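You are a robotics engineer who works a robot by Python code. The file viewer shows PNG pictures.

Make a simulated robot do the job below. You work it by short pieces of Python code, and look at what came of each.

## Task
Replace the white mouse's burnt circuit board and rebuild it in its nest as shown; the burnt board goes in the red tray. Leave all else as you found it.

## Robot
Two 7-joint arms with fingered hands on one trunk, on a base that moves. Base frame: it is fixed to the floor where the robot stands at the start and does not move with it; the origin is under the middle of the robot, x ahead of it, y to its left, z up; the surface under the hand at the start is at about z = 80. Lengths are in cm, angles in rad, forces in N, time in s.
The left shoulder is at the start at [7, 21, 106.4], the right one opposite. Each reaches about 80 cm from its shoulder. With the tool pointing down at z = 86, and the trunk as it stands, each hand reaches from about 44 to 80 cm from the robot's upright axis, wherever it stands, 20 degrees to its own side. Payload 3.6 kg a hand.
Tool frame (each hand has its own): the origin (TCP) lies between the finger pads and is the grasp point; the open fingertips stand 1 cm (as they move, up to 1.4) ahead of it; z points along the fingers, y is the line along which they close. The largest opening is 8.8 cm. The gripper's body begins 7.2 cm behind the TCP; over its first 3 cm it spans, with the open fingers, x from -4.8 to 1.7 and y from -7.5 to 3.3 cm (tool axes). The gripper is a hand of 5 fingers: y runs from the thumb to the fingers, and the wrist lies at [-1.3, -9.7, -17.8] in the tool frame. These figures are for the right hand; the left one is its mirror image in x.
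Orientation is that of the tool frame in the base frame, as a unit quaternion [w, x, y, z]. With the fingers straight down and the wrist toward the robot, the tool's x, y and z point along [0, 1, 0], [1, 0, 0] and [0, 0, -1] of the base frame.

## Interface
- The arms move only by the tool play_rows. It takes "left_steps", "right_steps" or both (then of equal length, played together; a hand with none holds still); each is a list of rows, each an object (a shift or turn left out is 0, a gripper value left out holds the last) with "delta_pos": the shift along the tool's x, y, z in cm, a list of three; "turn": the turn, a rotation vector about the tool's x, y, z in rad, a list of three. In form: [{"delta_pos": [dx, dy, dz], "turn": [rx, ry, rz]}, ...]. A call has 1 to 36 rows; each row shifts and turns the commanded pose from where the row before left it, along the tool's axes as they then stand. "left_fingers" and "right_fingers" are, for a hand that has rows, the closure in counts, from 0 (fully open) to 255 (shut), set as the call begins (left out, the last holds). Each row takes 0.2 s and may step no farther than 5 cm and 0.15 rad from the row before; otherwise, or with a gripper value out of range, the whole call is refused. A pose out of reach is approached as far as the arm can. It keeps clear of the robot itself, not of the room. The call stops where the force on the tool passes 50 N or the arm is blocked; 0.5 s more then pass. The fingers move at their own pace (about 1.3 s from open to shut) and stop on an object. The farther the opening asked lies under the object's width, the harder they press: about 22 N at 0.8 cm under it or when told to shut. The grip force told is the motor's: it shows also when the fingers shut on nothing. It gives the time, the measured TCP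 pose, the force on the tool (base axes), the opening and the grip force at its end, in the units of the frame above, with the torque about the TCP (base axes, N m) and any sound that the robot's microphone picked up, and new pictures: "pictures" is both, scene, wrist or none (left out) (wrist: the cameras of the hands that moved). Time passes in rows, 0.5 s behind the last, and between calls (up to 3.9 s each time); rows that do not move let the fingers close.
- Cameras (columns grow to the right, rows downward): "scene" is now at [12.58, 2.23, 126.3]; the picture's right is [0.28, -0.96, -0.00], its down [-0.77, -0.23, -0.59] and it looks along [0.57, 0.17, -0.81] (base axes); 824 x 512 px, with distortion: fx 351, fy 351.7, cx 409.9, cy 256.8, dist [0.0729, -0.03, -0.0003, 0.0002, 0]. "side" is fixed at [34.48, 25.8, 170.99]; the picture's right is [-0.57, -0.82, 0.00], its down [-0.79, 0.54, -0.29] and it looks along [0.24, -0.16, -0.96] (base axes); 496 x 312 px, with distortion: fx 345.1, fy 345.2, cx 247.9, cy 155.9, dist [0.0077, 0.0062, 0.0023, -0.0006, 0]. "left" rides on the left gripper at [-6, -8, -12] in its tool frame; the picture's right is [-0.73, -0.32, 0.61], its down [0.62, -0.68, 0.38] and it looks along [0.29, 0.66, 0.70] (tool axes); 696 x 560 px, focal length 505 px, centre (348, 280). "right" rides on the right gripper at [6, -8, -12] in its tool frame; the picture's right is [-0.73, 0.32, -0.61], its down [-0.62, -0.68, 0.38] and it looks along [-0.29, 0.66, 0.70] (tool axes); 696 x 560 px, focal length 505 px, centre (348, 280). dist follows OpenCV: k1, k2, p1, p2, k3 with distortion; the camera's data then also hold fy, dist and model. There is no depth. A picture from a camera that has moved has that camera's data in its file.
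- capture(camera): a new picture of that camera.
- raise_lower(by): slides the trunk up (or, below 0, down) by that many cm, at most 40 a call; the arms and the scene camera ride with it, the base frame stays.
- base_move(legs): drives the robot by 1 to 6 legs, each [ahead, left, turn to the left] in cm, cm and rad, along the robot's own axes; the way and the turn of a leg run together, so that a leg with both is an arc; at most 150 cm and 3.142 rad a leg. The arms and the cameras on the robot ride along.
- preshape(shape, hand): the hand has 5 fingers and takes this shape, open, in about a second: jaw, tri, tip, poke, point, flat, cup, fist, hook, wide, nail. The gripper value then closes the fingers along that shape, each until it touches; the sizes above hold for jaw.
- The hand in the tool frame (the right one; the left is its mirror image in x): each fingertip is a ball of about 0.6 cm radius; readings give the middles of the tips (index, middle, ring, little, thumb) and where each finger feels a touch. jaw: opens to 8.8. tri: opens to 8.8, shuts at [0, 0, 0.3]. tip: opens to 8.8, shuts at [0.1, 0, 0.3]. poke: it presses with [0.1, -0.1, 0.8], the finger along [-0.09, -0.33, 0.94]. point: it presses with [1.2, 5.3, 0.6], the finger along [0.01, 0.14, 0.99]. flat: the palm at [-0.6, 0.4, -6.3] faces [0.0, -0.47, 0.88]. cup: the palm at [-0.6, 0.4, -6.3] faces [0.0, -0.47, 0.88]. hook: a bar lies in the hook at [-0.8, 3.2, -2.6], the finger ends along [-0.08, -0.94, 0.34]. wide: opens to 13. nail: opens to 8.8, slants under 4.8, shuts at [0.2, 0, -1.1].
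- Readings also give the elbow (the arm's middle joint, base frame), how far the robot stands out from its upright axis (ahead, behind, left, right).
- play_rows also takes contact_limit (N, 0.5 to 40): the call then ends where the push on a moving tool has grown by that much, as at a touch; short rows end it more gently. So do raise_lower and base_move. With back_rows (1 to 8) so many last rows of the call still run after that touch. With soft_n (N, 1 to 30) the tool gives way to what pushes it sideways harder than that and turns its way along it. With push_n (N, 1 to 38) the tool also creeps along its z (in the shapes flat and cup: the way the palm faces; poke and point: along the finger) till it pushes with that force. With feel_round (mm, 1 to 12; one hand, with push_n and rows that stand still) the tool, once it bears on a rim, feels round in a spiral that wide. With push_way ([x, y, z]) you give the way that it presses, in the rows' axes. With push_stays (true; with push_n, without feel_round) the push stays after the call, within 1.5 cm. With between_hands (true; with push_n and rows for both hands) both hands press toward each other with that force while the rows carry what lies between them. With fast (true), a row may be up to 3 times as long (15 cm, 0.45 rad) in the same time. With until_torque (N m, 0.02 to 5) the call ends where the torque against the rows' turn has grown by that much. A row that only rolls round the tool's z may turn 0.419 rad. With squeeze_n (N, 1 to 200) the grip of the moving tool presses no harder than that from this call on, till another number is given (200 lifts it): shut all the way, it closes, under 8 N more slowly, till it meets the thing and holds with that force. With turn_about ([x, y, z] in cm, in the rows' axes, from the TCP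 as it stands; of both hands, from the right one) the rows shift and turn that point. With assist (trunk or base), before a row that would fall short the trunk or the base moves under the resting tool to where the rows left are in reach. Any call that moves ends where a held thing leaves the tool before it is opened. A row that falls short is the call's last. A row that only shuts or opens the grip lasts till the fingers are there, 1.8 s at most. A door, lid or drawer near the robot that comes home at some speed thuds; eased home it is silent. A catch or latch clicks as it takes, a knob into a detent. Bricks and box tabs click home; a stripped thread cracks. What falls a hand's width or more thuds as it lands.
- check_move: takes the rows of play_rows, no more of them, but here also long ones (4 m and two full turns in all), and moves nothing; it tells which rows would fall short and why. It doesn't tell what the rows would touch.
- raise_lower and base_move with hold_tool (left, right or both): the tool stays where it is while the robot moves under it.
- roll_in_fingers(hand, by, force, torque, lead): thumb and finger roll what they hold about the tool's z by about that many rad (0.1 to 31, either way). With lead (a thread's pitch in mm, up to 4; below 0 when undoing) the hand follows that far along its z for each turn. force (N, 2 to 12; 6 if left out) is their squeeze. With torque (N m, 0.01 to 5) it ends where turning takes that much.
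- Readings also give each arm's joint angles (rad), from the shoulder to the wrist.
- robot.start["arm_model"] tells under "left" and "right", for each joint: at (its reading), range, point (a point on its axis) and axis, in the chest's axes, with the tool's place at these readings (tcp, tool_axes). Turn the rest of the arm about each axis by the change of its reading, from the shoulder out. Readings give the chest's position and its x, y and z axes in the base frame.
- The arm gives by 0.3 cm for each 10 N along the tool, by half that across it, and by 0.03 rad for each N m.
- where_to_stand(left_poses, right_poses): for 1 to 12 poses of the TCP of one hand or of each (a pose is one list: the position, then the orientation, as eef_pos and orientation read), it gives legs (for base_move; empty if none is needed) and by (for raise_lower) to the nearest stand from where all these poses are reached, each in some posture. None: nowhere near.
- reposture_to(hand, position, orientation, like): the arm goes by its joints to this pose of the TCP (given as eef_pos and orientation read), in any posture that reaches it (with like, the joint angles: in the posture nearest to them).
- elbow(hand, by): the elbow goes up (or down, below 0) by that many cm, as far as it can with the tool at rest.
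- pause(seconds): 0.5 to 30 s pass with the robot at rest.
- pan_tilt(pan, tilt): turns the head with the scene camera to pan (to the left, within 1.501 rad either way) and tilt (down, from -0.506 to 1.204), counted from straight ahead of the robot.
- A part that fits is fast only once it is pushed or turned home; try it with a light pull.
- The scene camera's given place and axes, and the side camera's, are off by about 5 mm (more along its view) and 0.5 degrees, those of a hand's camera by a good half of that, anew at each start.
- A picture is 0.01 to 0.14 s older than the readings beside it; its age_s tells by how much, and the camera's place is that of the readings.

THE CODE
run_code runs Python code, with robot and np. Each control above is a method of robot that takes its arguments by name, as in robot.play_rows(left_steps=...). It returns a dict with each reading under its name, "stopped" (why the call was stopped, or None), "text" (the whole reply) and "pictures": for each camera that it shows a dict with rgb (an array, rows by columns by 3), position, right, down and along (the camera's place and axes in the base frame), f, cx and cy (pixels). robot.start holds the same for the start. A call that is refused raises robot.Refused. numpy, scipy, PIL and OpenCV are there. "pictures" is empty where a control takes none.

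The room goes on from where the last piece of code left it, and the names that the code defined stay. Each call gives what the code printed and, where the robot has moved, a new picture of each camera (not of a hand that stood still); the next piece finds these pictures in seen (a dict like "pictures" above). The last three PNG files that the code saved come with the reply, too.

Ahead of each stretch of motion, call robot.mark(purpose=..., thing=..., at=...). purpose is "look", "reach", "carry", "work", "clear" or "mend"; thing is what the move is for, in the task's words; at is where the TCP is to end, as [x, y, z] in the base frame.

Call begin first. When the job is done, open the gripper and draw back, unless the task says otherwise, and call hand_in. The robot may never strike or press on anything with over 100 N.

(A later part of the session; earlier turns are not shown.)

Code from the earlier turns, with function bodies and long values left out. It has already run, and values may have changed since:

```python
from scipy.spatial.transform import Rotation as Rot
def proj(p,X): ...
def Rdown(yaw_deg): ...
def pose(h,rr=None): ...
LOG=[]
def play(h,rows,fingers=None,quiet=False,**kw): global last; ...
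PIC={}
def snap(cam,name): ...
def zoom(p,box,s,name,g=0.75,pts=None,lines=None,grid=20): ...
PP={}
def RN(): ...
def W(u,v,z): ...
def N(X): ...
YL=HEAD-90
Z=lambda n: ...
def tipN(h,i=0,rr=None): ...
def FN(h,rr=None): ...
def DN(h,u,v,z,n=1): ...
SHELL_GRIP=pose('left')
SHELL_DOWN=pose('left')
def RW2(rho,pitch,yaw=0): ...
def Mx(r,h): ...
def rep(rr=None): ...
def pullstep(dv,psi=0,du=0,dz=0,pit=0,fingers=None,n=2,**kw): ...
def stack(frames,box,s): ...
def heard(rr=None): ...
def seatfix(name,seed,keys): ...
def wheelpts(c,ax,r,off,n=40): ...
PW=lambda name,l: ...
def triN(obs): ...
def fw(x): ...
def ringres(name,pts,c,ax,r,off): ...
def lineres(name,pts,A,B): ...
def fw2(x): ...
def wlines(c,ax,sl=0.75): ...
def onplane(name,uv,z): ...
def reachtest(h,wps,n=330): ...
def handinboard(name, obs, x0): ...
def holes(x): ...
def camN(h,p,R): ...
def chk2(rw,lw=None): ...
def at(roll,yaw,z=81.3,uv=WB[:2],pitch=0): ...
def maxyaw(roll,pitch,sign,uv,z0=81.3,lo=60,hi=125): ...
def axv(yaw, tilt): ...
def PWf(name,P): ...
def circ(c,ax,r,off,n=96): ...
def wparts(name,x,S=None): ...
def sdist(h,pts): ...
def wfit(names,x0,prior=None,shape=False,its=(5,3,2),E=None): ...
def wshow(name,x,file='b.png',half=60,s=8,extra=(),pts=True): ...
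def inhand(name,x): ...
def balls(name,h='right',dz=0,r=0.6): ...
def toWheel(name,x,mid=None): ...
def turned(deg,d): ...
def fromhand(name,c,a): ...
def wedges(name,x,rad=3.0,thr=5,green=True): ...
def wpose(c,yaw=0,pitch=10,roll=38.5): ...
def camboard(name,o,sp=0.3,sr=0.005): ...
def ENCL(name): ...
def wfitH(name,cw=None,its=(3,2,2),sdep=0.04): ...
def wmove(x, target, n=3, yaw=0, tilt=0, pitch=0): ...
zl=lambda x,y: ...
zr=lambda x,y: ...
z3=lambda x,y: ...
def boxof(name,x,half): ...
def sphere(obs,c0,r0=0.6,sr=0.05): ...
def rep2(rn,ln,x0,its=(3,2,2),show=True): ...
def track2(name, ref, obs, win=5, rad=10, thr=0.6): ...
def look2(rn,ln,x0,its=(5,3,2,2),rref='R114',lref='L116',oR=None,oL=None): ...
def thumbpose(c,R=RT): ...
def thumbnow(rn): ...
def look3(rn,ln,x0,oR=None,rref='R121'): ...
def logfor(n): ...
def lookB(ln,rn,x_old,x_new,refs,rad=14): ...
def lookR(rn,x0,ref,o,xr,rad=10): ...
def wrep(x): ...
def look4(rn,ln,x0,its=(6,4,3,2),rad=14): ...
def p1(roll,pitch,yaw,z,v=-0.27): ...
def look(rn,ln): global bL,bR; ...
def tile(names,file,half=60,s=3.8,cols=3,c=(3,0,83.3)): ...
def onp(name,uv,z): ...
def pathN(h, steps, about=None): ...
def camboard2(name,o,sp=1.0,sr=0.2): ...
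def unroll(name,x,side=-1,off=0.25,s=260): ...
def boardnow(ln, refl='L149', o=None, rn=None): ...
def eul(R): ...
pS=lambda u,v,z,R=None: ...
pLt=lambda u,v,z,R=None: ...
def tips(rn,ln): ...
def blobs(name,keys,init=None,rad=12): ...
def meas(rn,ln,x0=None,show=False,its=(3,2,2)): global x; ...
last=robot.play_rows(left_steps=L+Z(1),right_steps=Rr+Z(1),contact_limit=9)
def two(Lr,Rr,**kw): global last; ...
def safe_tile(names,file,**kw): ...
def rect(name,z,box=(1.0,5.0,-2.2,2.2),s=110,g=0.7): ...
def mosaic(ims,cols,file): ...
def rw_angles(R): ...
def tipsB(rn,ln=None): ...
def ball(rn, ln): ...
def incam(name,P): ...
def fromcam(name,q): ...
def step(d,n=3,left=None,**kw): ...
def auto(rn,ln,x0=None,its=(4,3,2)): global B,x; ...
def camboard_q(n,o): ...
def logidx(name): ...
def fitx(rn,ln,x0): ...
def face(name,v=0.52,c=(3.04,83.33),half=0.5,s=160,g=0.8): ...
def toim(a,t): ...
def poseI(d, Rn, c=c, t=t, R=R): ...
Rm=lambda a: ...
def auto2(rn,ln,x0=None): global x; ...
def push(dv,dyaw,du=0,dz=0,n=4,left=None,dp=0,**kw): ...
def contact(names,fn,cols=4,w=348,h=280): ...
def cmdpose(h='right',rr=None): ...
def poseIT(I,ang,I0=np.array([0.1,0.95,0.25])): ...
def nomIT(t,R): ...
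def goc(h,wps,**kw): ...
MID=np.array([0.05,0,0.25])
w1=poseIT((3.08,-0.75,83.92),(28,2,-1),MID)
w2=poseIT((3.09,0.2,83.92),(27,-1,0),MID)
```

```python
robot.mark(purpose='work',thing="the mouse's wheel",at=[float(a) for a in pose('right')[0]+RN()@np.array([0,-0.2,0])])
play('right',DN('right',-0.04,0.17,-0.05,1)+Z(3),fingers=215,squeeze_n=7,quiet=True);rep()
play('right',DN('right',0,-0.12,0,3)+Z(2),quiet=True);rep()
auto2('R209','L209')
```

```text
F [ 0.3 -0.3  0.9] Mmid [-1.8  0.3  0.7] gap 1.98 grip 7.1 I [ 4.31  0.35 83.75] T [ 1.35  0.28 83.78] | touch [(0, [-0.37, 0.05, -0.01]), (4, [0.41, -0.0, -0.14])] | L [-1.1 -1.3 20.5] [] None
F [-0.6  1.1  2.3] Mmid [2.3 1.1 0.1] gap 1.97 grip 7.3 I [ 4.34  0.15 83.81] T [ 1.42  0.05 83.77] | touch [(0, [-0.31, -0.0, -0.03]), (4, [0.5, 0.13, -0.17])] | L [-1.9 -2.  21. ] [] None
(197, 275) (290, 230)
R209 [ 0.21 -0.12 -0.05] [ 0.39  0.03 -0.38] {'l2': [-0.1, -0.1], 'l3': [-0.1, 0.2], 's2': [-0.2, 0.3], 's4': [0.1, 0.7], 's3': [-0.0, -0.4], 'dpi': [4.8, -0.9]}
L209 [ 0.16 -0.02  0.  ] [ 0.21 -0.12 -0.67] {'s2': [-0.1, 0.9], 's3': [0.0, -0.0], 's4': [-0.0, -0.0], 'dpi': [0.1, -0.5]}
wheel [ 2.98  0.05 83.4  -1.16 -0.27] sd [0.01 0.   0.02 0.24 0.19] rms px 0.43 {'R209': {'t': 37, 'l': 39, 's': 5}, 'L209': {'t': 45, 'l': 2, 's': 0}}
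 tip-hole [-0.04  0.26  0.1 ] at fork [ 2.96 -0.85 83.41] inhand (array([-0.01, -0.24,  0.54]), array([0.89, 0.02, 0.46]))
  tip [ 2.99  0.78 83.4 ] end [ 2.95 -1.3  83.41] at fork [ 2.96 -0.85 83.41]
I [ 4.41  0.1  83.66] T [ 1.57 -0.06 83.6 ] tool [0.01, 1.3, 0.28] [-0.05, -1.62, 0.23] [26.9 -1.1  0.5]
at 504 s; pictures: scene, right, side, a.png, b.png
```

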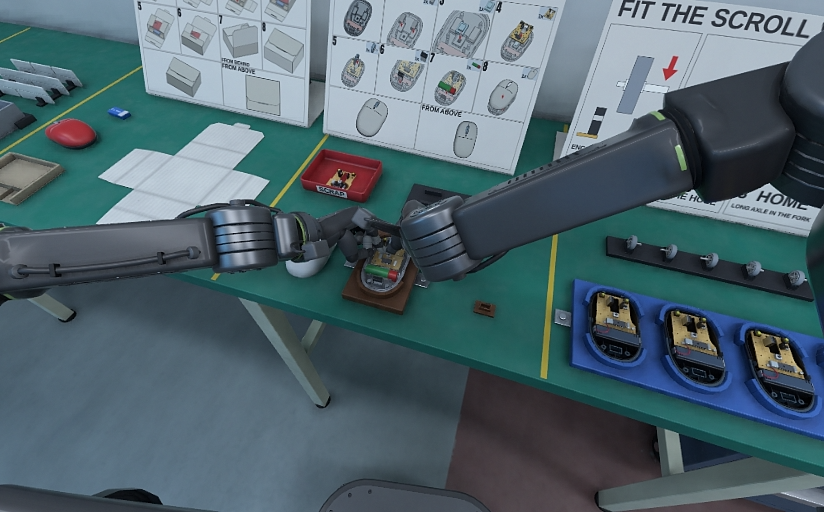

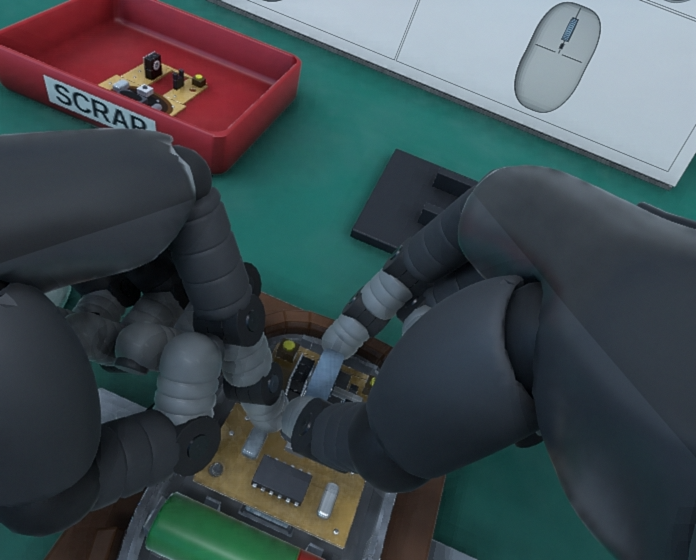

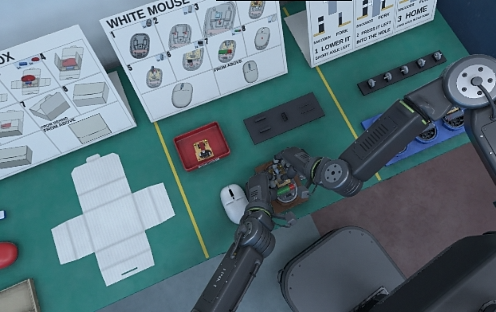

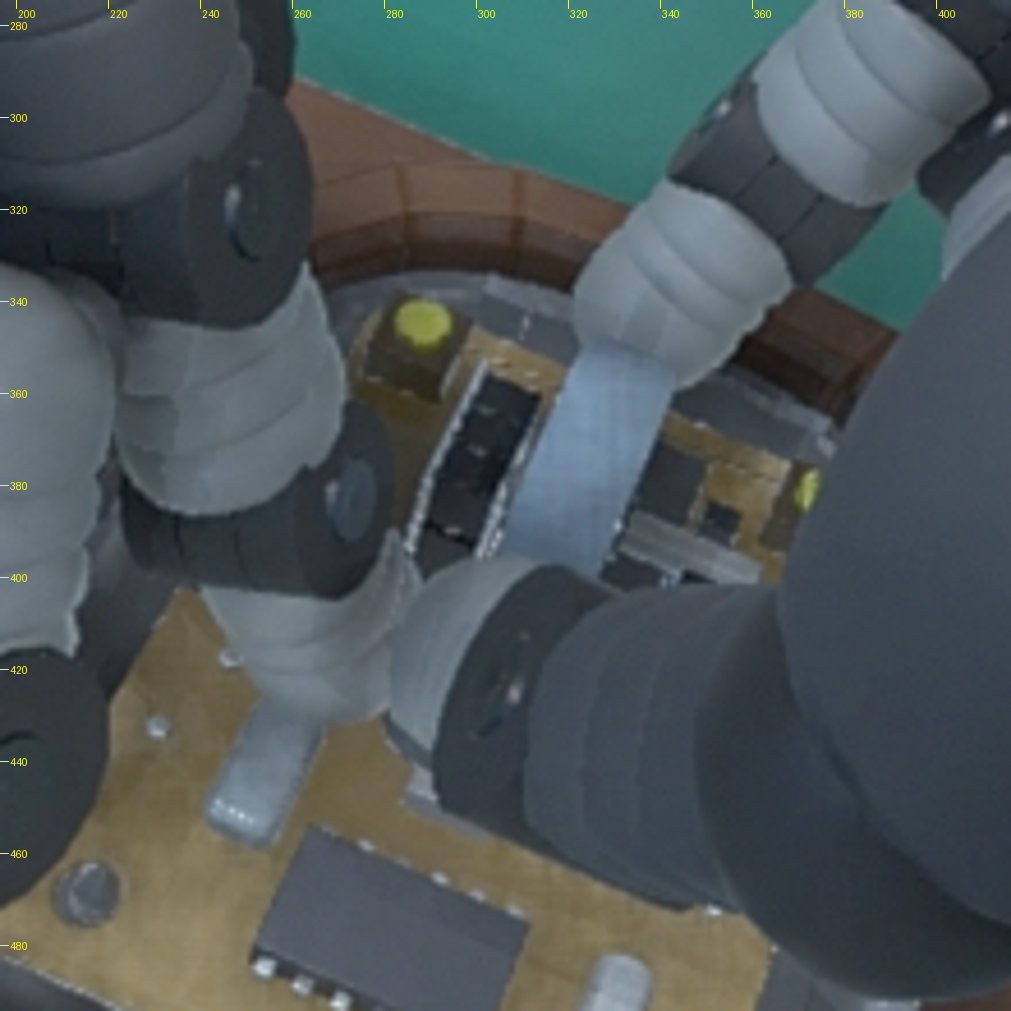

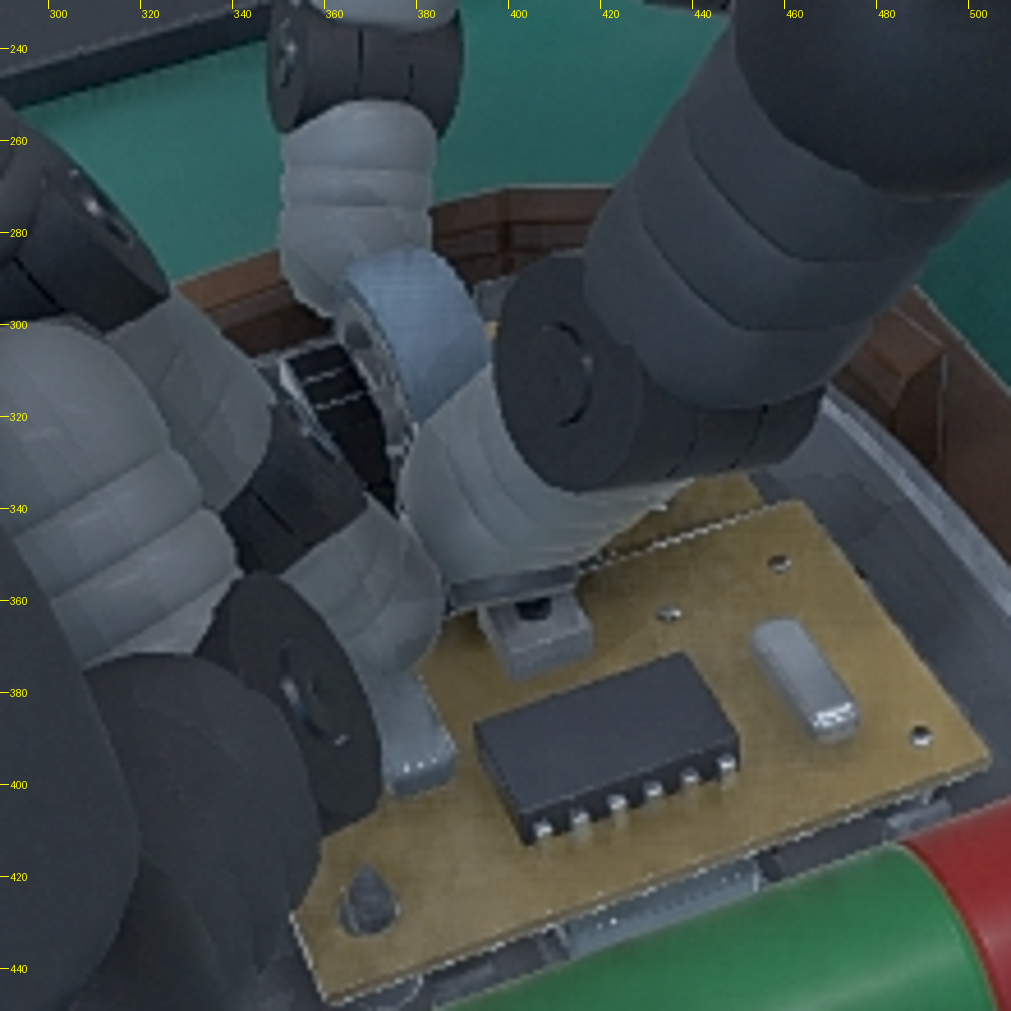

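```python
play('right',DN('right',0,-0.1,0.02,3)+Z(2),quiet=True);rep()
auto2('R210','L210')
safe_tile(['R208','R209','R210'],'c.png')
```

```text
F [-0.2  3.2  3.7] Mmid [-0.5  1.   2.6] gap 1.79 grip 7.3 I [ 4.56  0.16 83.65] T [ 1.57  0.1  83.73] | touch [(0, [-0.46, 0.0, 0.04]), (4, [0.43, 0.07, -0.24])] | L [-1.4 -2.2 21.2] [] None
(195, 277) (290, 230)
R210 [ 0.21  0.   -0.03] [ 0.25  0.09 -0.44] {'l2': [-0.0, -0.2], 'l3': [-0.1, 0.7], 's2': [-0.1, -0.0], 's4': [-0.2, 1.8], 's3': [0.0, -0.1], 'dpi': [3.1, -2.3]}
L210 [ 0.12 -0.06 -0.03] [ 0.29 -0.2  -0.74] {'s2': [-0.1, 0.8], 's3': [0.0, -0.0], 's4': [0.0, 0.0], 'dpi': [0.0, -0.5]}
wheel [ 2.98  0.05 83.4  -0.63  0.07] sd [0.01 0.   0.01 0.26 0.19] rms px 0.43 {'R210': {'t': 38, 'l': 39, 's': 4}, 'L210': {'t': 54, 'l': 2, 's': 1}}
 tip-hole [-0.04  0.25  0.1 ] at fork [ 2.97 -0.85 83.4 ] inhand (array([ 0.03, -0.21,  0.61]), array([0.89, 0.01, 0.46]))
  tip [ 2.99  0.78 83.4 ] end [ 2.97 -1.31 83.4 ] at fork [ 2.97 -0.85 83.4 ]
I [ 4.47  0.05 83.7 ] T [ 1.56 -0.07 83.74] tool [0.03, 1.39, 0.3] [0.06, -1.6, 0.17] [26.9 -1.1  0.5]
at 505 s; pictures: scene, side, a.png, b.png, c.png
```

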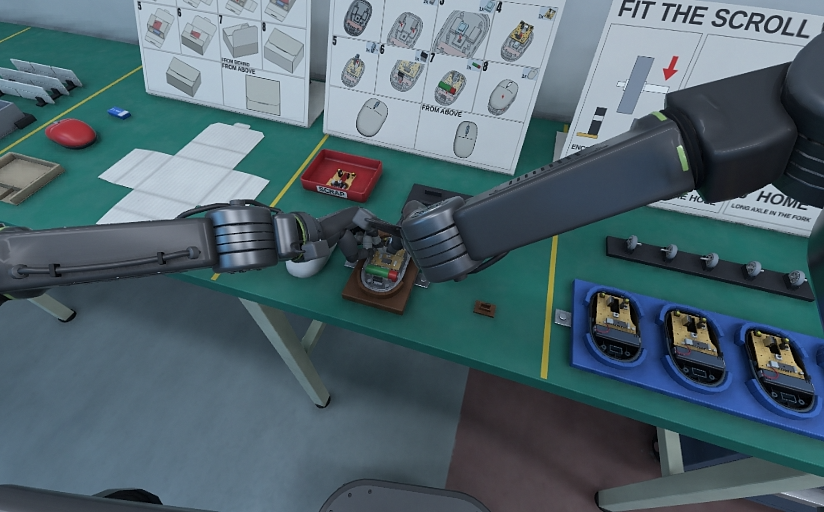

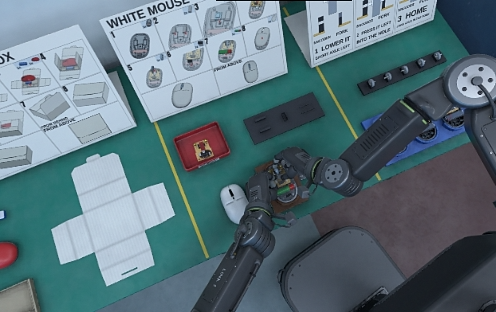

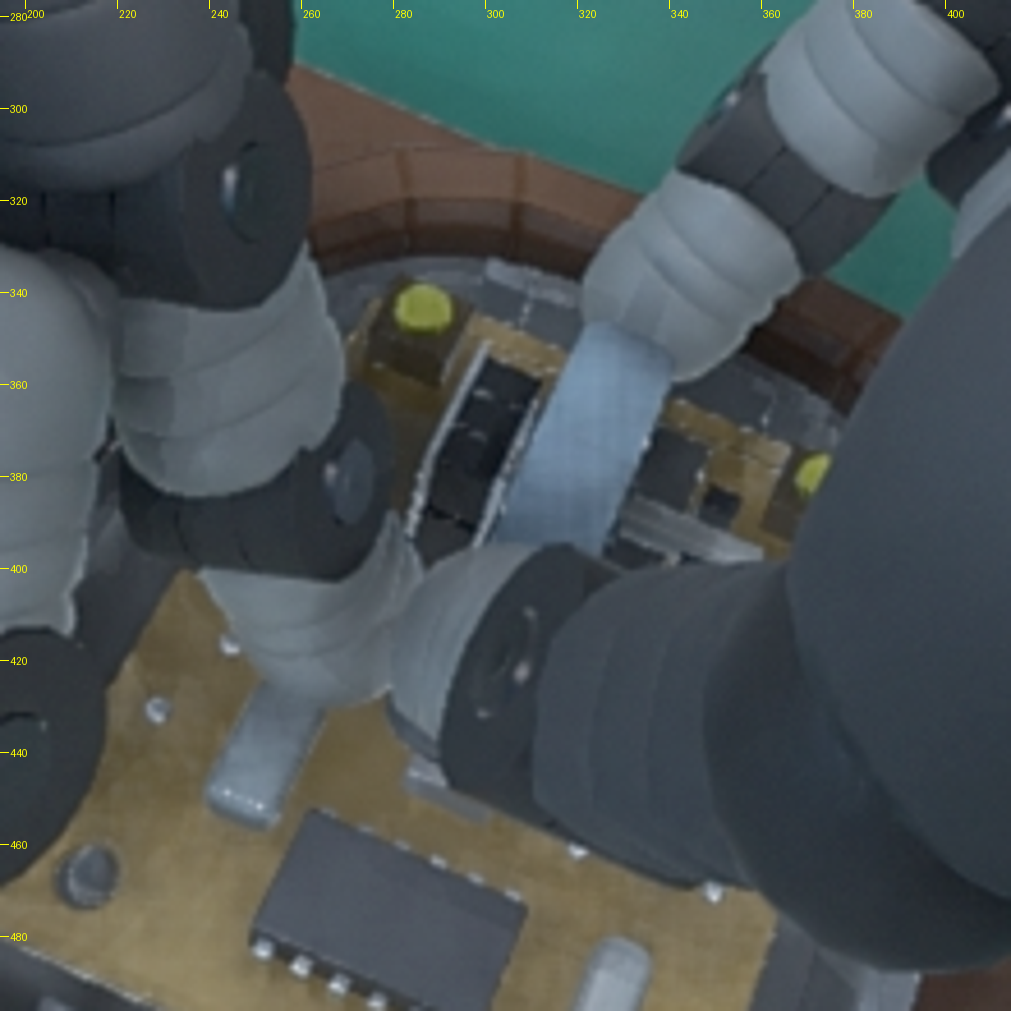

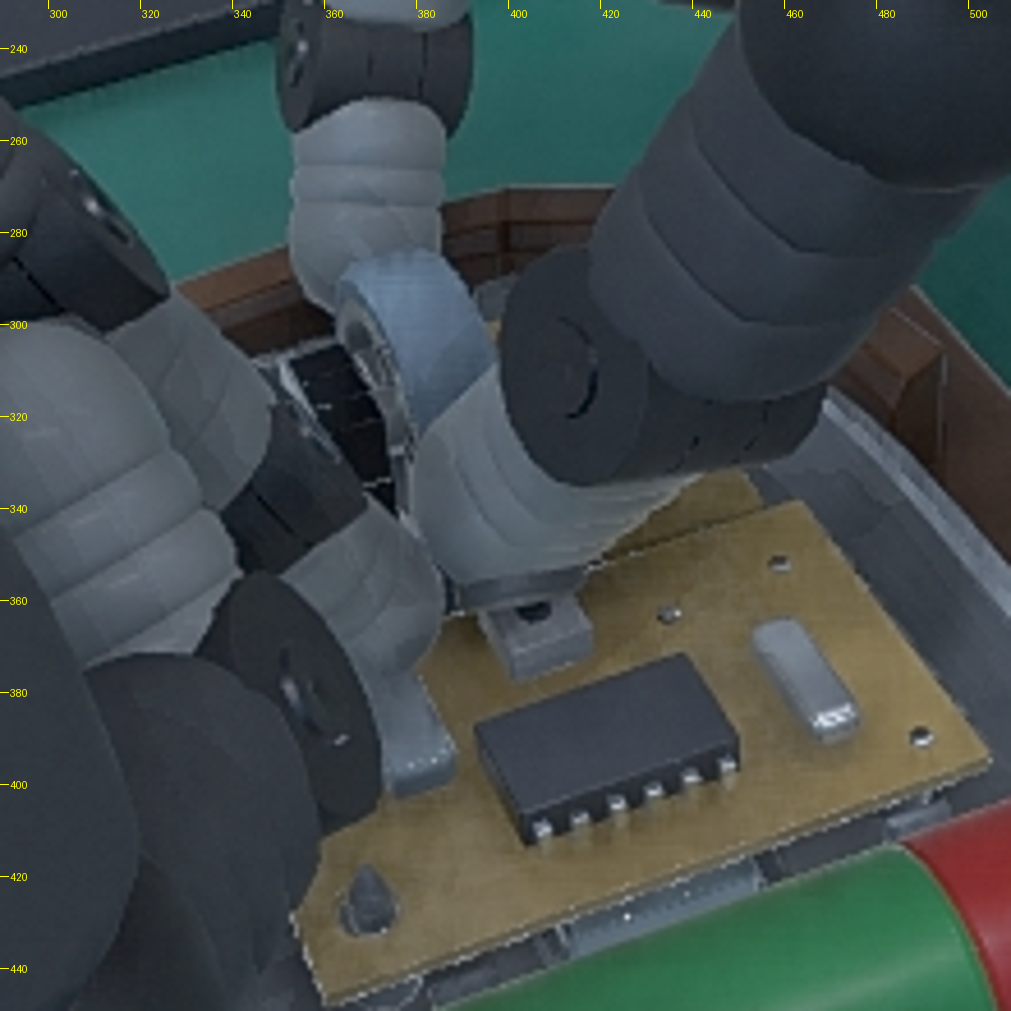

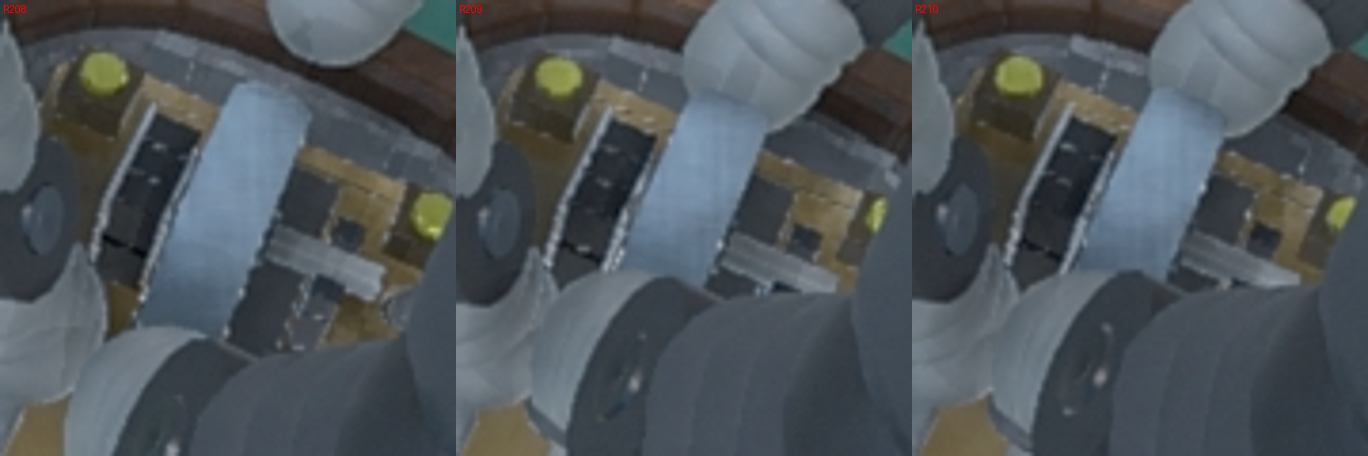

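```python
play('right',DN('right',0,-0.08,0.06,3)+Z(2),quiet=True);rep()
auto2('R211','L211')
safe_tile(['R208','R210','R211'],'c.png')
```

```text
F [0.2 4.4 1.7] Mmid [ 0.2 -1.8  3.2] gap 1.8 grip 7.0 I [ 4.56  0.14 83.7 ] T [ 1.67  0.06 83.71] | touch [(0, [-0.45, -0.03, -0.12]), (4, [0.43, 0.07, -0.09])] | L [-1.9 -2.7 21. ] [] None
(194, 277) (290, 230)
R211 [ 0.1  -0.05 -0.08] [ 0.42 -0.29 -0.26] {'l2': [-0.0, -0.1], 'l3': [-0.1, 0.5], 's2': [-0.6, 0.0], 's4': [0.4, 0.8], 's3': [-0.1, -0.2], 'dpi': [0.8, -2.9]}
L211 [ 0.07  0.01 -0.06] [ 0.12 -0.36 -0.45] {'s2': [-0.1, 0.7], 's3': [-0.0, -0.0], 's4': [0.1, -0.1], 'dpi': [0.0, -0.2]}
wheel [ 3.    0.04 83.38 -0.47 -0.51] sd [0.01 0.   0.01 0.25 0.19] rms px 0.45 {'R211': {'t': 38, 'l': 41, 's': 5}, 'L211': {'t': 50, 'l': 4, 's': 1}}
 tip-hole [-0.03  0.25  0.08] at fork [ 2.99 -0.85 83.39] inhand (array([ 0.  , -0.17,  0.71]), array([0.89, 0.01, 0.46]))
  tip [ 3.    0.77 83.38] end [ 2.98 -1.31 83.39] at fork [ 2.99 -0.85 83.39]
I [ 4.44  0.03 83.79] T [ 1.63 -0.1  83.77] tool [0.03, 1.39, 0.3] [0.01, -1.5, 0.22] [26.9 -1.1  0.5]
at 506 s; pictures: scene, side, a.png, b.png, c.png
```

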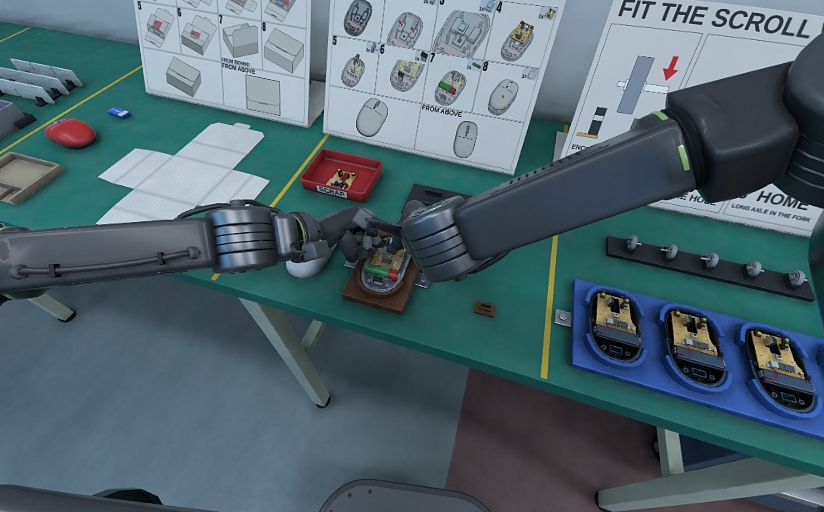

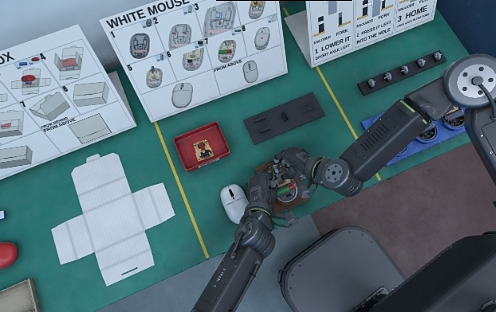

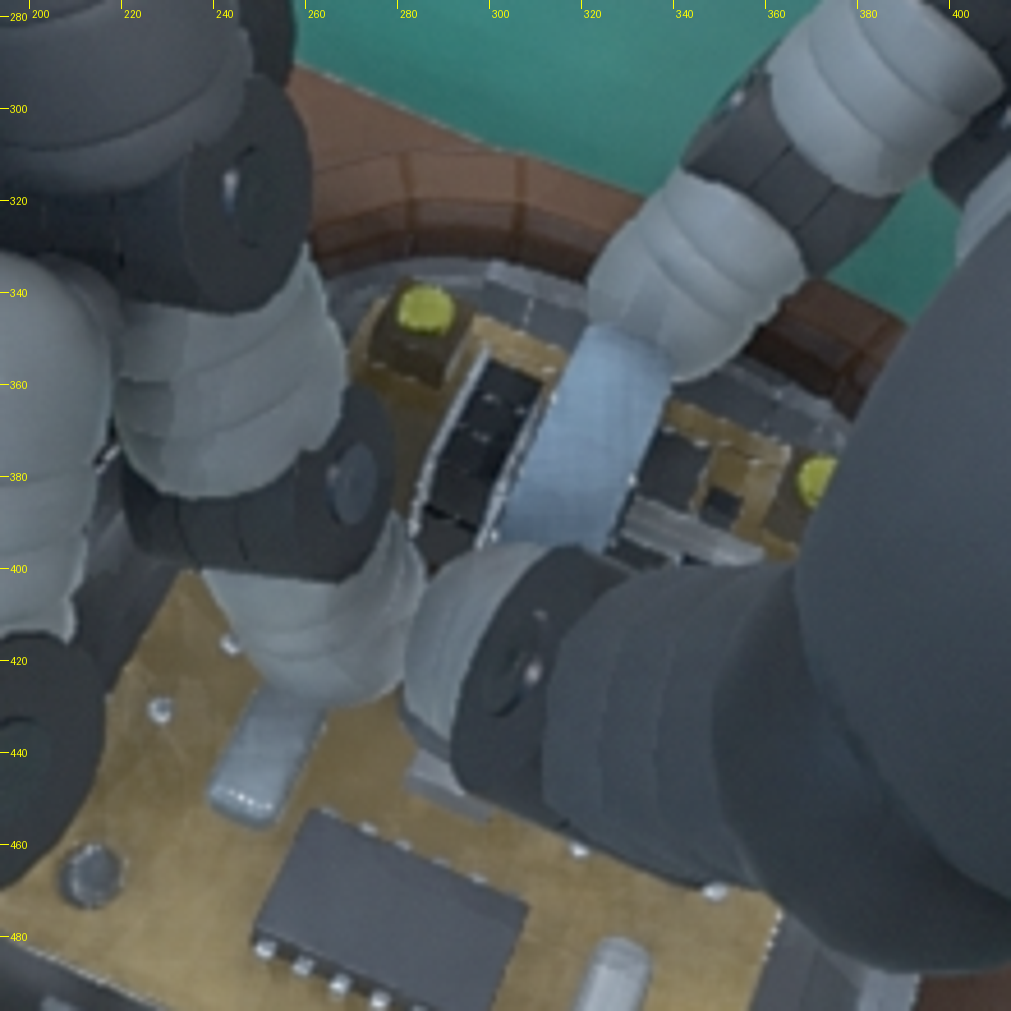

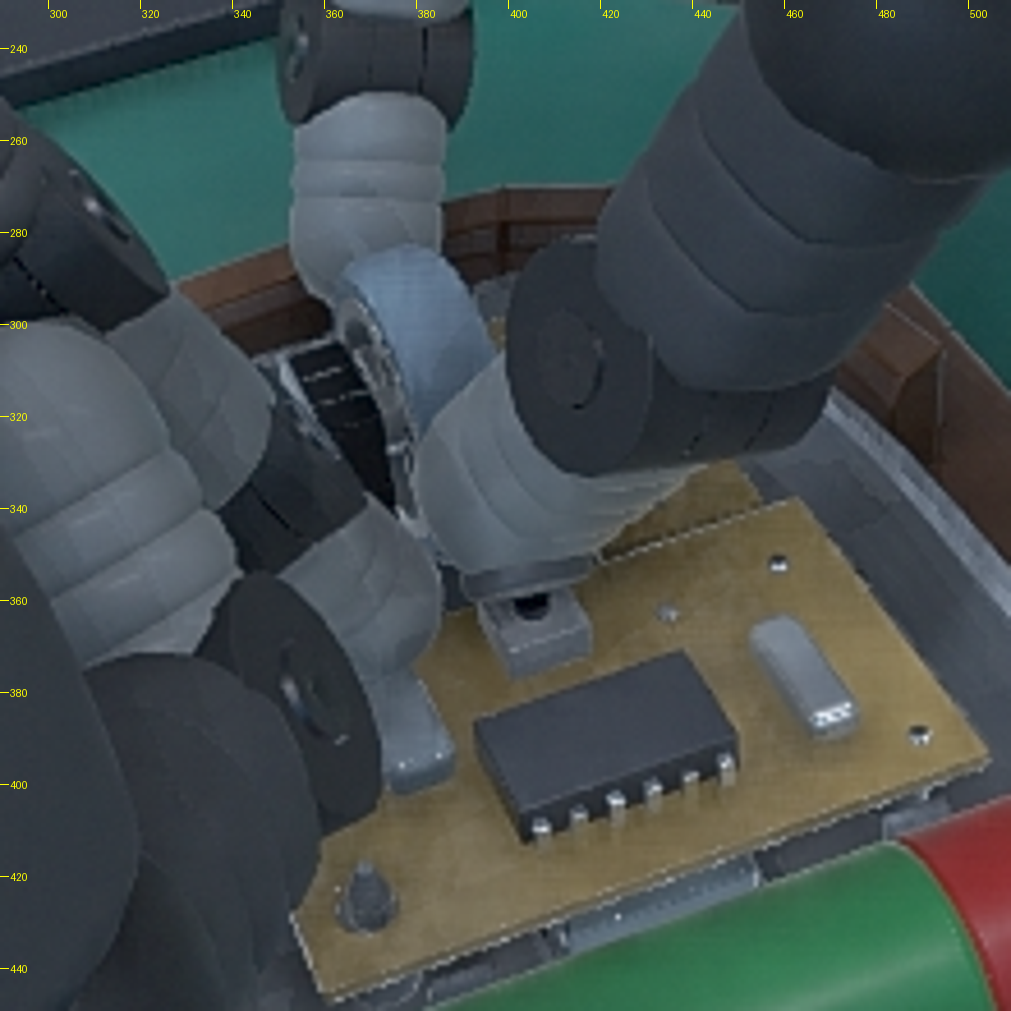

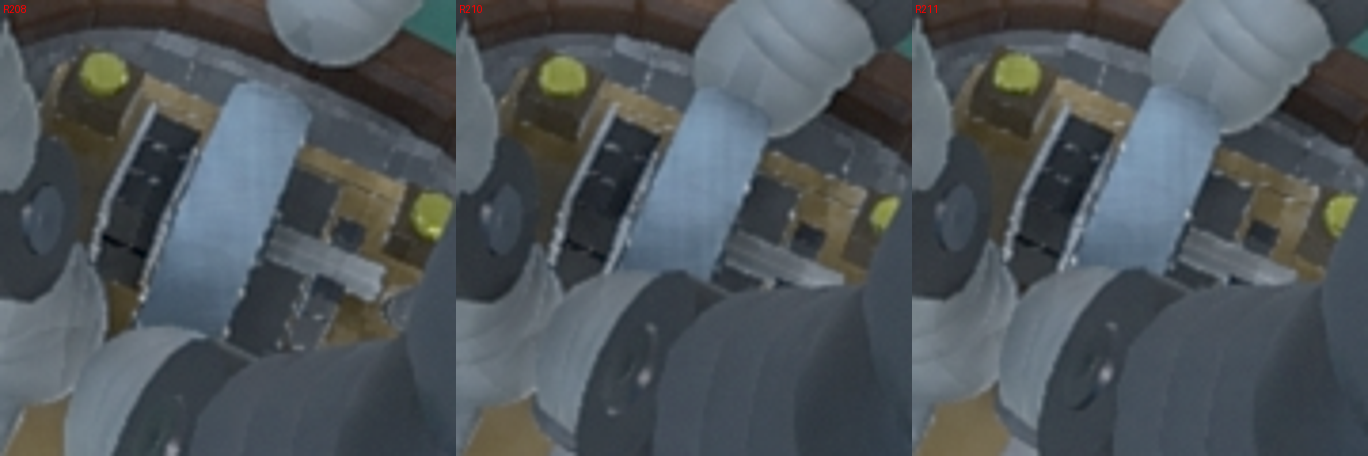

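```python
print(SHELL_DOWN);print(SHELL_GRIP);print(YL)
for i in range(0,62):
    rr=LOG[i];t,R=pose('left',rr);M=RN().T@R@Rdown(0).T
    tt=[l for l in rr['text'].split('\n') if l.startswith('t:')][0]
    print(i,tt,rr['left_shape'],N(t).round(2),Rot.from_matrix(M).as_euler('ZXY',degrees=True).round(0),'F',FN('left',rr).round(0),'g',rr['left_finger_gap'],rr['left_gripper_force'],'| R',rr['right_shape'],N(pose('right',rr)[0]).round(1),FN('right',rr).round(0))
```

```text
(array([46.65, 20.61, 81.06]), array([[ 0.98, -0.19,  0.  ],
       [-0.19, -0.98,  0.  ],
       [-0.  , -0.  , -1.  ]]))
(array([44.04,  7.64, 83.62]), array([[ 0.98, -0.19,  0.  ],
       [-0.19, -0.98, -0.  ],
       [ 0.  , -0.  , -1.  ]]))
-100.9
0 t: 6.3 jaw [ 4.35  5.53 91.97] [-90.  -0.  -0.] F [-0.  0.  0.] g 8.77 0.0 | R jaw [ 13.3 -17.9 101.3] [-0.  0. -1.]
1 t: 8.7 tri [-0.43  0.18 84.8 ] [-90.   0.   0.] F [-0.  1. -0.] g 7.83 0.1 | R jaw [ 13.3 -17.9 101.3] [ 0.  0. -1.]
2 t: 9.7 tri [-0.39 -0.14 83.1 ] [-90.   0.   0.] F [-1.  0.  0.] g 7.51 0.1 | R jaw [ 13.3 -17.9 101.3] [ 1. -1.  0.]
3 t: 11.1 tri [-0.39 -0.13 83.05] [-90.   0.   0.] F [-0.  0. -0.] g 6.3 12.0 | R jaw [ 13.3 -17.9 101.3] [ 0. -0.  0.]
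4 t: 12.8 tri [-0.2  -0.16 83.9 ] [-90.   0.   0.] F [ 0. -0. -1.] g 6.05 12.3 | R jaw [ 13.3 -17.9 101.3] [0. 0. 0.]
5 t: 14.4 tri [-0.37 -0.16 83.05] [-90.   0.   0.] F [1. 1. 1.] g 6.02 11.5 | R jaw [ 13.3 -17.9 101.3] [ 0.  0. -1.]
6 t: 16.2 tri [-0.42 -0.07 82.89] [-90.   0.   0.] F [1. 0. 1.] g 7.16 0.0 | R jaw [ 13.3 -17.9 101.3] [ 0. -0. -0.]
7 t: 16.9 tri [-0.47 -0.06 83.52] [-90.   0.   0.] F [0. 1. 0.] g 7.2 0.1 | R jaw [ 13.3 -17.9 101.3] [0. 0. 0.]
8 t: 18.1 tri [-0.47 -0.06 83.51] [-90.   0.   0.] F [-0.  0. -0.] g 6.31 9.9 | R jaw [ 13.3 -17.9 101.3] [0. 0. 0.]
9 t: 19.7 tri [-0.54  0.04 84.19] [-90.   0.   0.] F [ 0.  0. -1.] g 5.83 9.5 | R jaw [ 13.3 -17.9 101.3] [-0.  0.  0.]
10 t: 20.9 tri [-0.44 -0.03 83.45] [-90.   0.   0.] F [-1.  1.  1.] g 5.82 10.5 | R jaw [ 13.3 -17.9 101.3] [-0. -0.  0.]
11 t: 26.2 tri [-0.46 -0.04 83.45] [-90.   0.   0.] F [ 1. -1.  1.] g 5.83 9.7 | R poke [ 1.1 -6.6 83.7] [-0. -0.  0.]
12 t: 29.2 tri [-0.47 -0.04 83.45] [-90.   0.   0.] F [0. 0. 1.] g 5.88 10.0 | R poke [ 1.4 -3.8 82.2] [-0.  0.  3.]
13 t: 30.8 tri [-0.46  0.07 83.51] [-90.   0.   0.] F [-1.  2.  1.] g 5.86 9.1 | R poke [ 1.5 -3.8 82.2] [ 0. -6.  4.]
14 t: 32.2 tri [-0.35 -0.13 83.66] [-90.   0.   0.] F [-1.  4.  1.] g 5.86 9.7 | R poke [ 1.6 -3.8 82.2] [  1. -16.   2.]
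15 t: 34.8 tri [-0.48  0.05 84.45] [-90.   0.   0.] F [-2.  6.  1.] g 5.44 17.8 | R poke [ 1.3 -2.9 82.4] [ -6. -14.   8.]
16 t: 36.8 tri [-0.55 -0.08 84.25] [-90.   0.   0.] F [-1.  0. -2.] g 5.49 18.4 | R poke [ 1.1 -5.4 82.7] [0. 0. 1.]
17 t: 38.4 tri [-0.49 -0.04 83.55] [-90.   0.  -0.] F [-0.  1.  3.] g 5.7 12.0 | R poke [ 1.1 -5.3 82.7] [0. 0. 0.]
18 t: 39.8 tri [-0.47 -0.12 83.45] [-90.   0.  -0.] F [ 0.  1. 10.] g 5.6 12.2 | R poke [ 1.1 -5.4 82.7] [ 0. -0. -0.]
19 t: 41.4 tri [-0.46  0.02 83.62] [-90.   0.  -0.] F [ 1. -1.  1.] g 5.64 12.2 | R poke [ 1.1 -5.4 82.7] [1. 0. 0.]
20 t: 42.8 tri [-0.59 -0.14 84.13] [-90.   0.   0.] F [-0.  0. -1.] g 5.67 11.8 | R poke [ 1.1 -5.3 82.7] [-0. -0. -0.]
21 t: 43.8 tri [-0.46 -0.03 83.57] [-90.   0.   0.] F [-2. -1.  2.] g 5.68 12.7 | R poke [ 1.1 -5.4 82.7] [-0. -0.  0.]
22 t: 45.6 tri [-0.39  0.09 83.31] [-90.   0.   0.] F [-1. -0.  1.] g 6.94 0.0 | R poke [ 1.1 -5.3 82.7] [-0. -0.  0.]
23 t: 46.4 tri [-0.51 -0.09 84.11] [-90.   0.   0.] F [ 0. -0. -0.] g 6.82 0.0 | R poke [ 1.1 -5.4 82.7] [-0.  0. -0.]
24 t: 47.6 tri [-0.51 -0.1  84.15] [-90.   0.   0.] F [0. 0. 1.] g 5.51 7.7 | R poke [ 1.1 -5.3 82.7] [-0.  0. -0.]
25 t: 49.1 tri [-0.39 -0.04 84.54] [-90.   0.   0.] F [-0. -0. -1.] g 5.48 8.3 | R poke [ 1.1 -5.3 82.7] [ 0.  0. -0.]
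26 t: 50.1 tri [-0.35  0.02 84.16] [-90.   0.   0.] F [ 0. -1.  2.] g 5.48 7.8 | R poke [ 1.1 -5.4 82.7] [0. 0. 0.]
27 t: 52.4 tri [-0.35  0.03 84.19] [-90.   0.   0.] F [ 1. -2.  1.] g 5.52 7.9 | R poke [ 1.2 -4.  82.3] [ 0. -2. -1.]
28 t: 54.7 tri [-0.4  -0.1  84.28] [-90.   0.   0.] F [-0.  1.  3.] g 5.6 8.1 | R poke [ 1.2 -3.8 82.9] [ 1. -8. -5.]
29 t: 57.3 tri [-0.41 -0.09 84.3 ] [-90.   0.   0.] F [-1.  2.  4.] g 5.62 8.1 | R poke [ 1.5 -3.4 82.4] [  6. -19.   1.]
30 t: 60.4 tri [-0.21 -0.07 85.16] [-90.   0.   0.] F [-0. -0.  1.] g 5.18 4.7 | R poke [ 0.9 -4.8 82.7] [ 0. -0. -0.]
31 t: 62.1 tri [-0.22  0.07 85.27] [-90.   0.   0.] F [ 0. -0.  0.] g 7.2 0.0 | R poke [ 0.9 -4.8 82.7] [-0.  0. -0.]
32 t: 63.6 tri [-0.47 -0.18 83.61] [-90.   0.   0.] F [-1.  0. -1.] g 7.2 0.1 | R poke [ 1.1 -7.3 83.8] [-0. -0.  0.]
33 t: 64.8 tri [-0.46 -0.2  83.62] [-90.   0.   0.] F [-0. -0. -0.] g 6.14 7.3 | R poke [ 1.1 -7.3 83.8] [-0.  0.  0.]
34 t: 66.6 tri [-0.5  -0.08 86.24] [-90.   0.   0.] F [ 0. -0.  0.] g 5.94 6.9 | R poke [ 1.1 -7.3 83.8] [ 0. -0.  0.]
35 t: 68.8 tri [-0.25 13.21 81.89] [-90.  -0.  -0.] F [ 0. -1. -1.] g 5.94 6.5 | R poke [ 1.1 -7.3 83.8] [ 0.  1. -0.]
36 t: 70.6 tri [-0.35 13.03 81.06] [-90.  -0.   0.] F [-1.  0.  1.] g 6.14 6.4 | R poke [ 1.1 -7.3 83.8] [ 0. -1. -0.]
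37 t: 72.0 tri [-0.36 13.05 81.03] [-90.  -0.  -0.] F [-0. -0.  1.] g 7.63 0.2 | R poke [ 1.1 -7.3 83.8] [ 0. -0. -0.]
38 t: 74.3 tri [ 1.69  5.76 88.8 ] [-45.  -0.   0.] F [ 0.  0. -0.] g 7.63 0.1 | R poke [ 1.1 -7.3 83.8] [-0.  1. -0.]
39 t: 81.1 tip [ 3.11  0.12 85.41] [ 0. -0. -0.] F [-0.  1.  1.] g 3.12 0.0 | R poke [ 1.1 -7.3 83.8] [-0.  0. -0.]
40 t: 82.4 tip [ 3.01  0.21 84.2 ] [ 0. -0. -0.] F [-0. -0. -0.] g 3.12 0.1 | R poke [ 1.1 -7.3 83.8] [0. 1. 0.]
41 t: 83.6 tip [ 3.09  0.22 84.3 ] [ 0. -0. -0.] F [ 0. -0.  1.] g 1.48 5.3 | R poke [ 1.1 -7.3 83.8] [ 0.  0. -0.]
42 t: 85.6 tip [ 2.92 -0.37 84.23] [ 0. -0. -0.] F [1. 5. 2.] g 1.64 5.1 | R poke [ 1.1 -7.2 83.8] [-0.  0.  0.]
43 t: 88.1 tip [ 3.11 -0.2  84.15] [ 0. -0. -0.] F [0. 1. 0.] g 2.55 0.0 | R poke [ 1.2 -7.2 83.9] [-0.  0.  0.]
44 t: 89.2 tip [ 3.2   0.25 83.9 ] [ 0. -0. -0.] F [0. 0. 0.] g 2.55 0.1 | R poke [ 1.2 -7.2 83.9] [ 0. -1.  1.]
45 t: 90.7 tip [ 3.14  0.2  83.94] [ 0. -0. -0.] F [1. 0. 2.] g 1.45 20.3 | R poke [ 1.2 -7.2 83.9] [-0. -0. -0.]
46 t: 92.6 tip [ 3.12 -0.13 83.88] [ 0. -0. -0.] F [0. 7. 4.] g 1.41 19.8 | R poke [ 1.  -7.1 83.9] [-0. -0.  0.]
47 t: 94.2 tip [ 3.11  0.08 83.94] [ 0. -0. -0.] F [2. 3. 3.] g 1.41 19.8 | R poke [ 1.1 -7.3 84. ] [-0. -0. -0.]
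48 t: 96.7 tip [ 2.99 -0.14 83.85] [ 1. -0. -0.] F [ 3. 13.  5.] g 1.4 20.1 | R poke [ 1.3 -7.1 83.8] [-0. -0. -0.]
49 t: 98.2 tip [ 3.06  0.01 83.8 ] [ 0. -0. -0.] F [1. 4. 1.] g 1.41 19.9 | R poke [ 1.2 -7.3 83.9] [-0.  0. -0.]
50 t: 100.7 tip [ 3.05  0.16 83.97] [ 0. -0. -0.] F [0. 0. 0.] g 2.69 0.1 | R poke [ 1.2 -7.4 83.9] [ 0. -0. -0.]
51 t: 101.6 tip [ 2.96  0.22 83.76] [ 0. -0. -0.] F [-0.  0. -0.] g 2.69 0.1 | R poke [ 1.2 -7.4 83.9] [ 0.  0. -0.]
52 t: 102.2 tip [ 2.98  0.39 83.77] [ 0. -0. -0.] F [1. 0. 0.] g 2.69 0.1 | R poke [ 1.2 -7.4 83.9] [1. 0. 0.]
53 t: 103.8 tip [ 3.1   0.51 83.9 ] [ 0. -0. -0.] F [0. 0. 1.] g 1.72 19.8 | R poke [ 1.2 -7.4 83.9] [ 0. -0.  0.]
54 t: 105.0 tip [ 3.05  0.55 83.67] [ 0. -0. -0.] F [0. 0. 1.] g 2.56 0.1 | R poke [ 1.2 -7.4 83.9] [-0.  0. -0.]
55 t: 106.4 tip [ 3.16  0.32 84.1 ] [ 0. -0.  8.] F [-0.  0. -0.] g 2.59 0.1 | R poke [ 1.2 -7.4 83.9] [0. 0. 0.]
56 t: 107.0 tip [ 3.07  0.33 83.88] [ 0. -0.  8.] F [0. 0. 0.] g 2.51 0.1 | R poke [ 1.2 -7.4 83.9] [-0.  1. -0.]
57 t: 108.2 tip [ 3.15  0.32 84.12] [ 0. -0.  8.] F [0. 0. 1.] g 1.55 19.9 | R poke [ 1.2 -7.4 83.9] [0. 0. 0.]
58 t: 110.4 tip [ 3.18  0.11 83.97] [0. 0. 8.] F [-1.  9.  7.] g 1.55 20.2 | R poke [ 1.1 -7.1 83.8] [-0.  0.  0.]
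59 t: 112.2 tip [ 3.19 -0.39 84.22] [0. 0. 8.] F [-2. 14.  9.] g 1.5 19.6 | R poke [ 1.1 -7.1 83.8] [ 0.  0. -0.]
60 t: 113.4 tip [ 3.09  0.17 84.03] [-0.  0.  8.] F [-1.  2.  5.] g 1.54 19.4 | R poke [ 1.1 -7.2 84. ] [ 0. -1. -0.]
61 t: 116.0 tip [ 3.36  0.16 84.24] [-0.  0.  8.] F [-0.  0.  0.] g 2.57 0.1 | R poke [ 1.1 -7.2 83.9] [-0.  0.  0.]
at 506 s; pictures: none, as the robot has not moved
```

```python
print(last['left_fingertips'][0],tipN('left').round(2),FN('left').round(1))
tl,Rl=pose('left');tr,Rr_=pose('right')
RS=SHELL_DOWN[1]
dN=lambda *a: RN()@np.array(a,float)
from scipy.spatial.transform import Slerp
def mix(Ra,Rb,f): return Slerp([0,1],Rot.from_matrix([Ra,Rb]))(f).as_matrix()
LW=[(tl+dN(0.3,0,0.15),Rl,3),(tl+dN(0.3,0.7,1.6),Rl,2),(W(1.0,4.5,87.6),mix(Rl,RS,0.3),4),(W(-0.3,13.04,87.0),RS,9)]
RREST=RW2(25,0,35)
RWp=[(tr+dN(0,-0.3,1.3),Rr_,2),(tr+dN(0,-2.5,3.5),Rr_,2),(W(2.5,-12.5,89),RREST,6)]
Lrows=Z(4)+goc('left',LW);Rrows=Z(2)+goc('right',RWp)
print(len(Lrows),len(Rrows))
n=max(len(Lrows),len(Rrows))
print(robot.check_move(left_steps=Lrows+Z(n-len(Lrows)),right_steps=Rrows+Z(n-len(Rrows)))['text'][:700])
print(reachtest('left',LW+[(W(-0.3,13.04,81.05),RS),(W(-0.3,13,86.5),RS),(W(-0.4,-0.1,86.5),RS),(W(-0.4,-0.1,83.3),RS)],600))
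# view of the right camera from its rest pose
t,R=RWp[-1][:2];cam=t+R@np.array([6,-8,-12.]);ax=np.array([[-0.73,0.32,-0.61],[-0.62,-0.68,0.38],[-0.29,0.66,0.70]])
for P in [(5,0,83),(0,0,84),(-5,0,83),(0,-3,82.7)]:
    q=ax@(R.T@(W(*P)-cam));print(P,(348+505*q[0]/q[2]).round(),(280+505*q[1]/q[2]).round(),q[2].round(1))
print(N(cam).round(1))
```

```text
[-0.08, 0.31, 0.38] [ 1.62  1.31 83.06] [-1.9 -2.7 21. ]
22 12
every row is in reach
left fingertips at the last pose, as now bent (base frame): [[46.7, 20.5, 86.4], [47.7, 20.9, 90.6], [49.1, 21.0, 91.3], [50.2, 20.9, 91.9], [46.4, 21.2, 90.1]]
right fingertips at the last pose, as now bent (base frame): [[45.7, -4.3, 88.8], [45.4, -7.6, 93.2], [45.8, -9.0, 93.2], [46.2, -10.1, 93.2], [43.1, -5.5, 88.9]]
every row is in reach
(5, 0, 83) 214.0 216.0 26.3
(0, 0, 84) 113.0 230.0 23.0
(-5, 0, 83) -8.0 279.0 21.1
(0, -3, 82.7) 141.0 294.0 22.7
[ -4.3 -16.8 102.4]
at 506 s; pictures: scene, side
```

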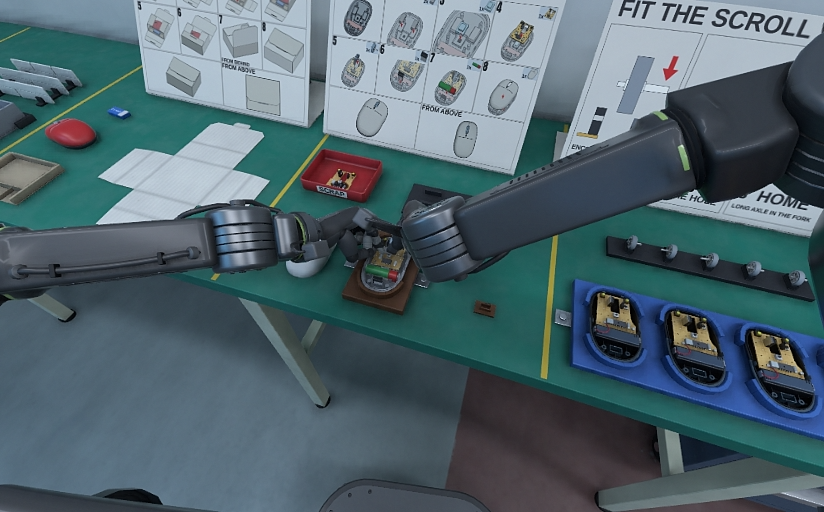

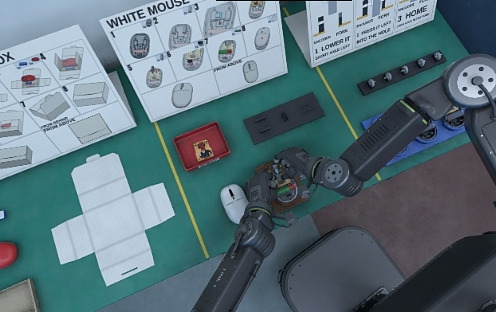

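```python
RREST=RW2(25,0,45)
RWp=[(tr+dN(0,-0.3,1.3),Rr_,2),(tr+dN(0,-2.5,3.5),Rr_,2),(W(3.0,-12.5,89),RREST,7)]
Lrows=Z(4)+goc('left',LW);Rrows=Z(2)+goc('right',RWp)
n=max(len(Lrows),len(Rrows))
print(robot.check_move(left_steps=Lrows+Z(n-len(Lrows)),right_steps=Rrows+Z(n-len(Rrows)))['text'][:60])
robot.mark(purpose='reach',thing="the white mouse's top shell",at=[float(a) for a in LW[-1][0]])
two(Lrows,Rrows,right_fingers=180)
print(N(pose('left')[0]).round(2),last['left_joint angles'],last['left_elbow'])
snap('right','R212');snap('left','L212')
uv=proj(PIC['R212'],W(1,0,82.8)) if 0 else None
PP['R212']=np.zeros(6);uv=PWf('R212',[(1,0,82.8)])[0];print(uv)
zoom(PIC['R212'],(int(uv[0])-140,int(uv[1])-100,int(uv[0])+120,int(uv[1])+110),4.5,'a.png')
```

```text
every row is in reach
left fingertips at the last pose, as n
F [-0.3 -0.4 -1.2] Mmid [1.2 0.2 0.9] gap 2.73 grip 0.0 I [  4.26 -11.25  88.79] T [  1.57 -13.99  88.83] | touch [] | L [ 0.3 -0.1  0.2] [] None
   left []
[-0.32 13.28 86.68] [1.566, 1.03, -1.632, 1.707, 2.152, -1.241, -1.19] [24.97, 45.82, 106.37]
[167.22 225.32]
at 513 s; pictures: scene, right, left, side, a.png
```

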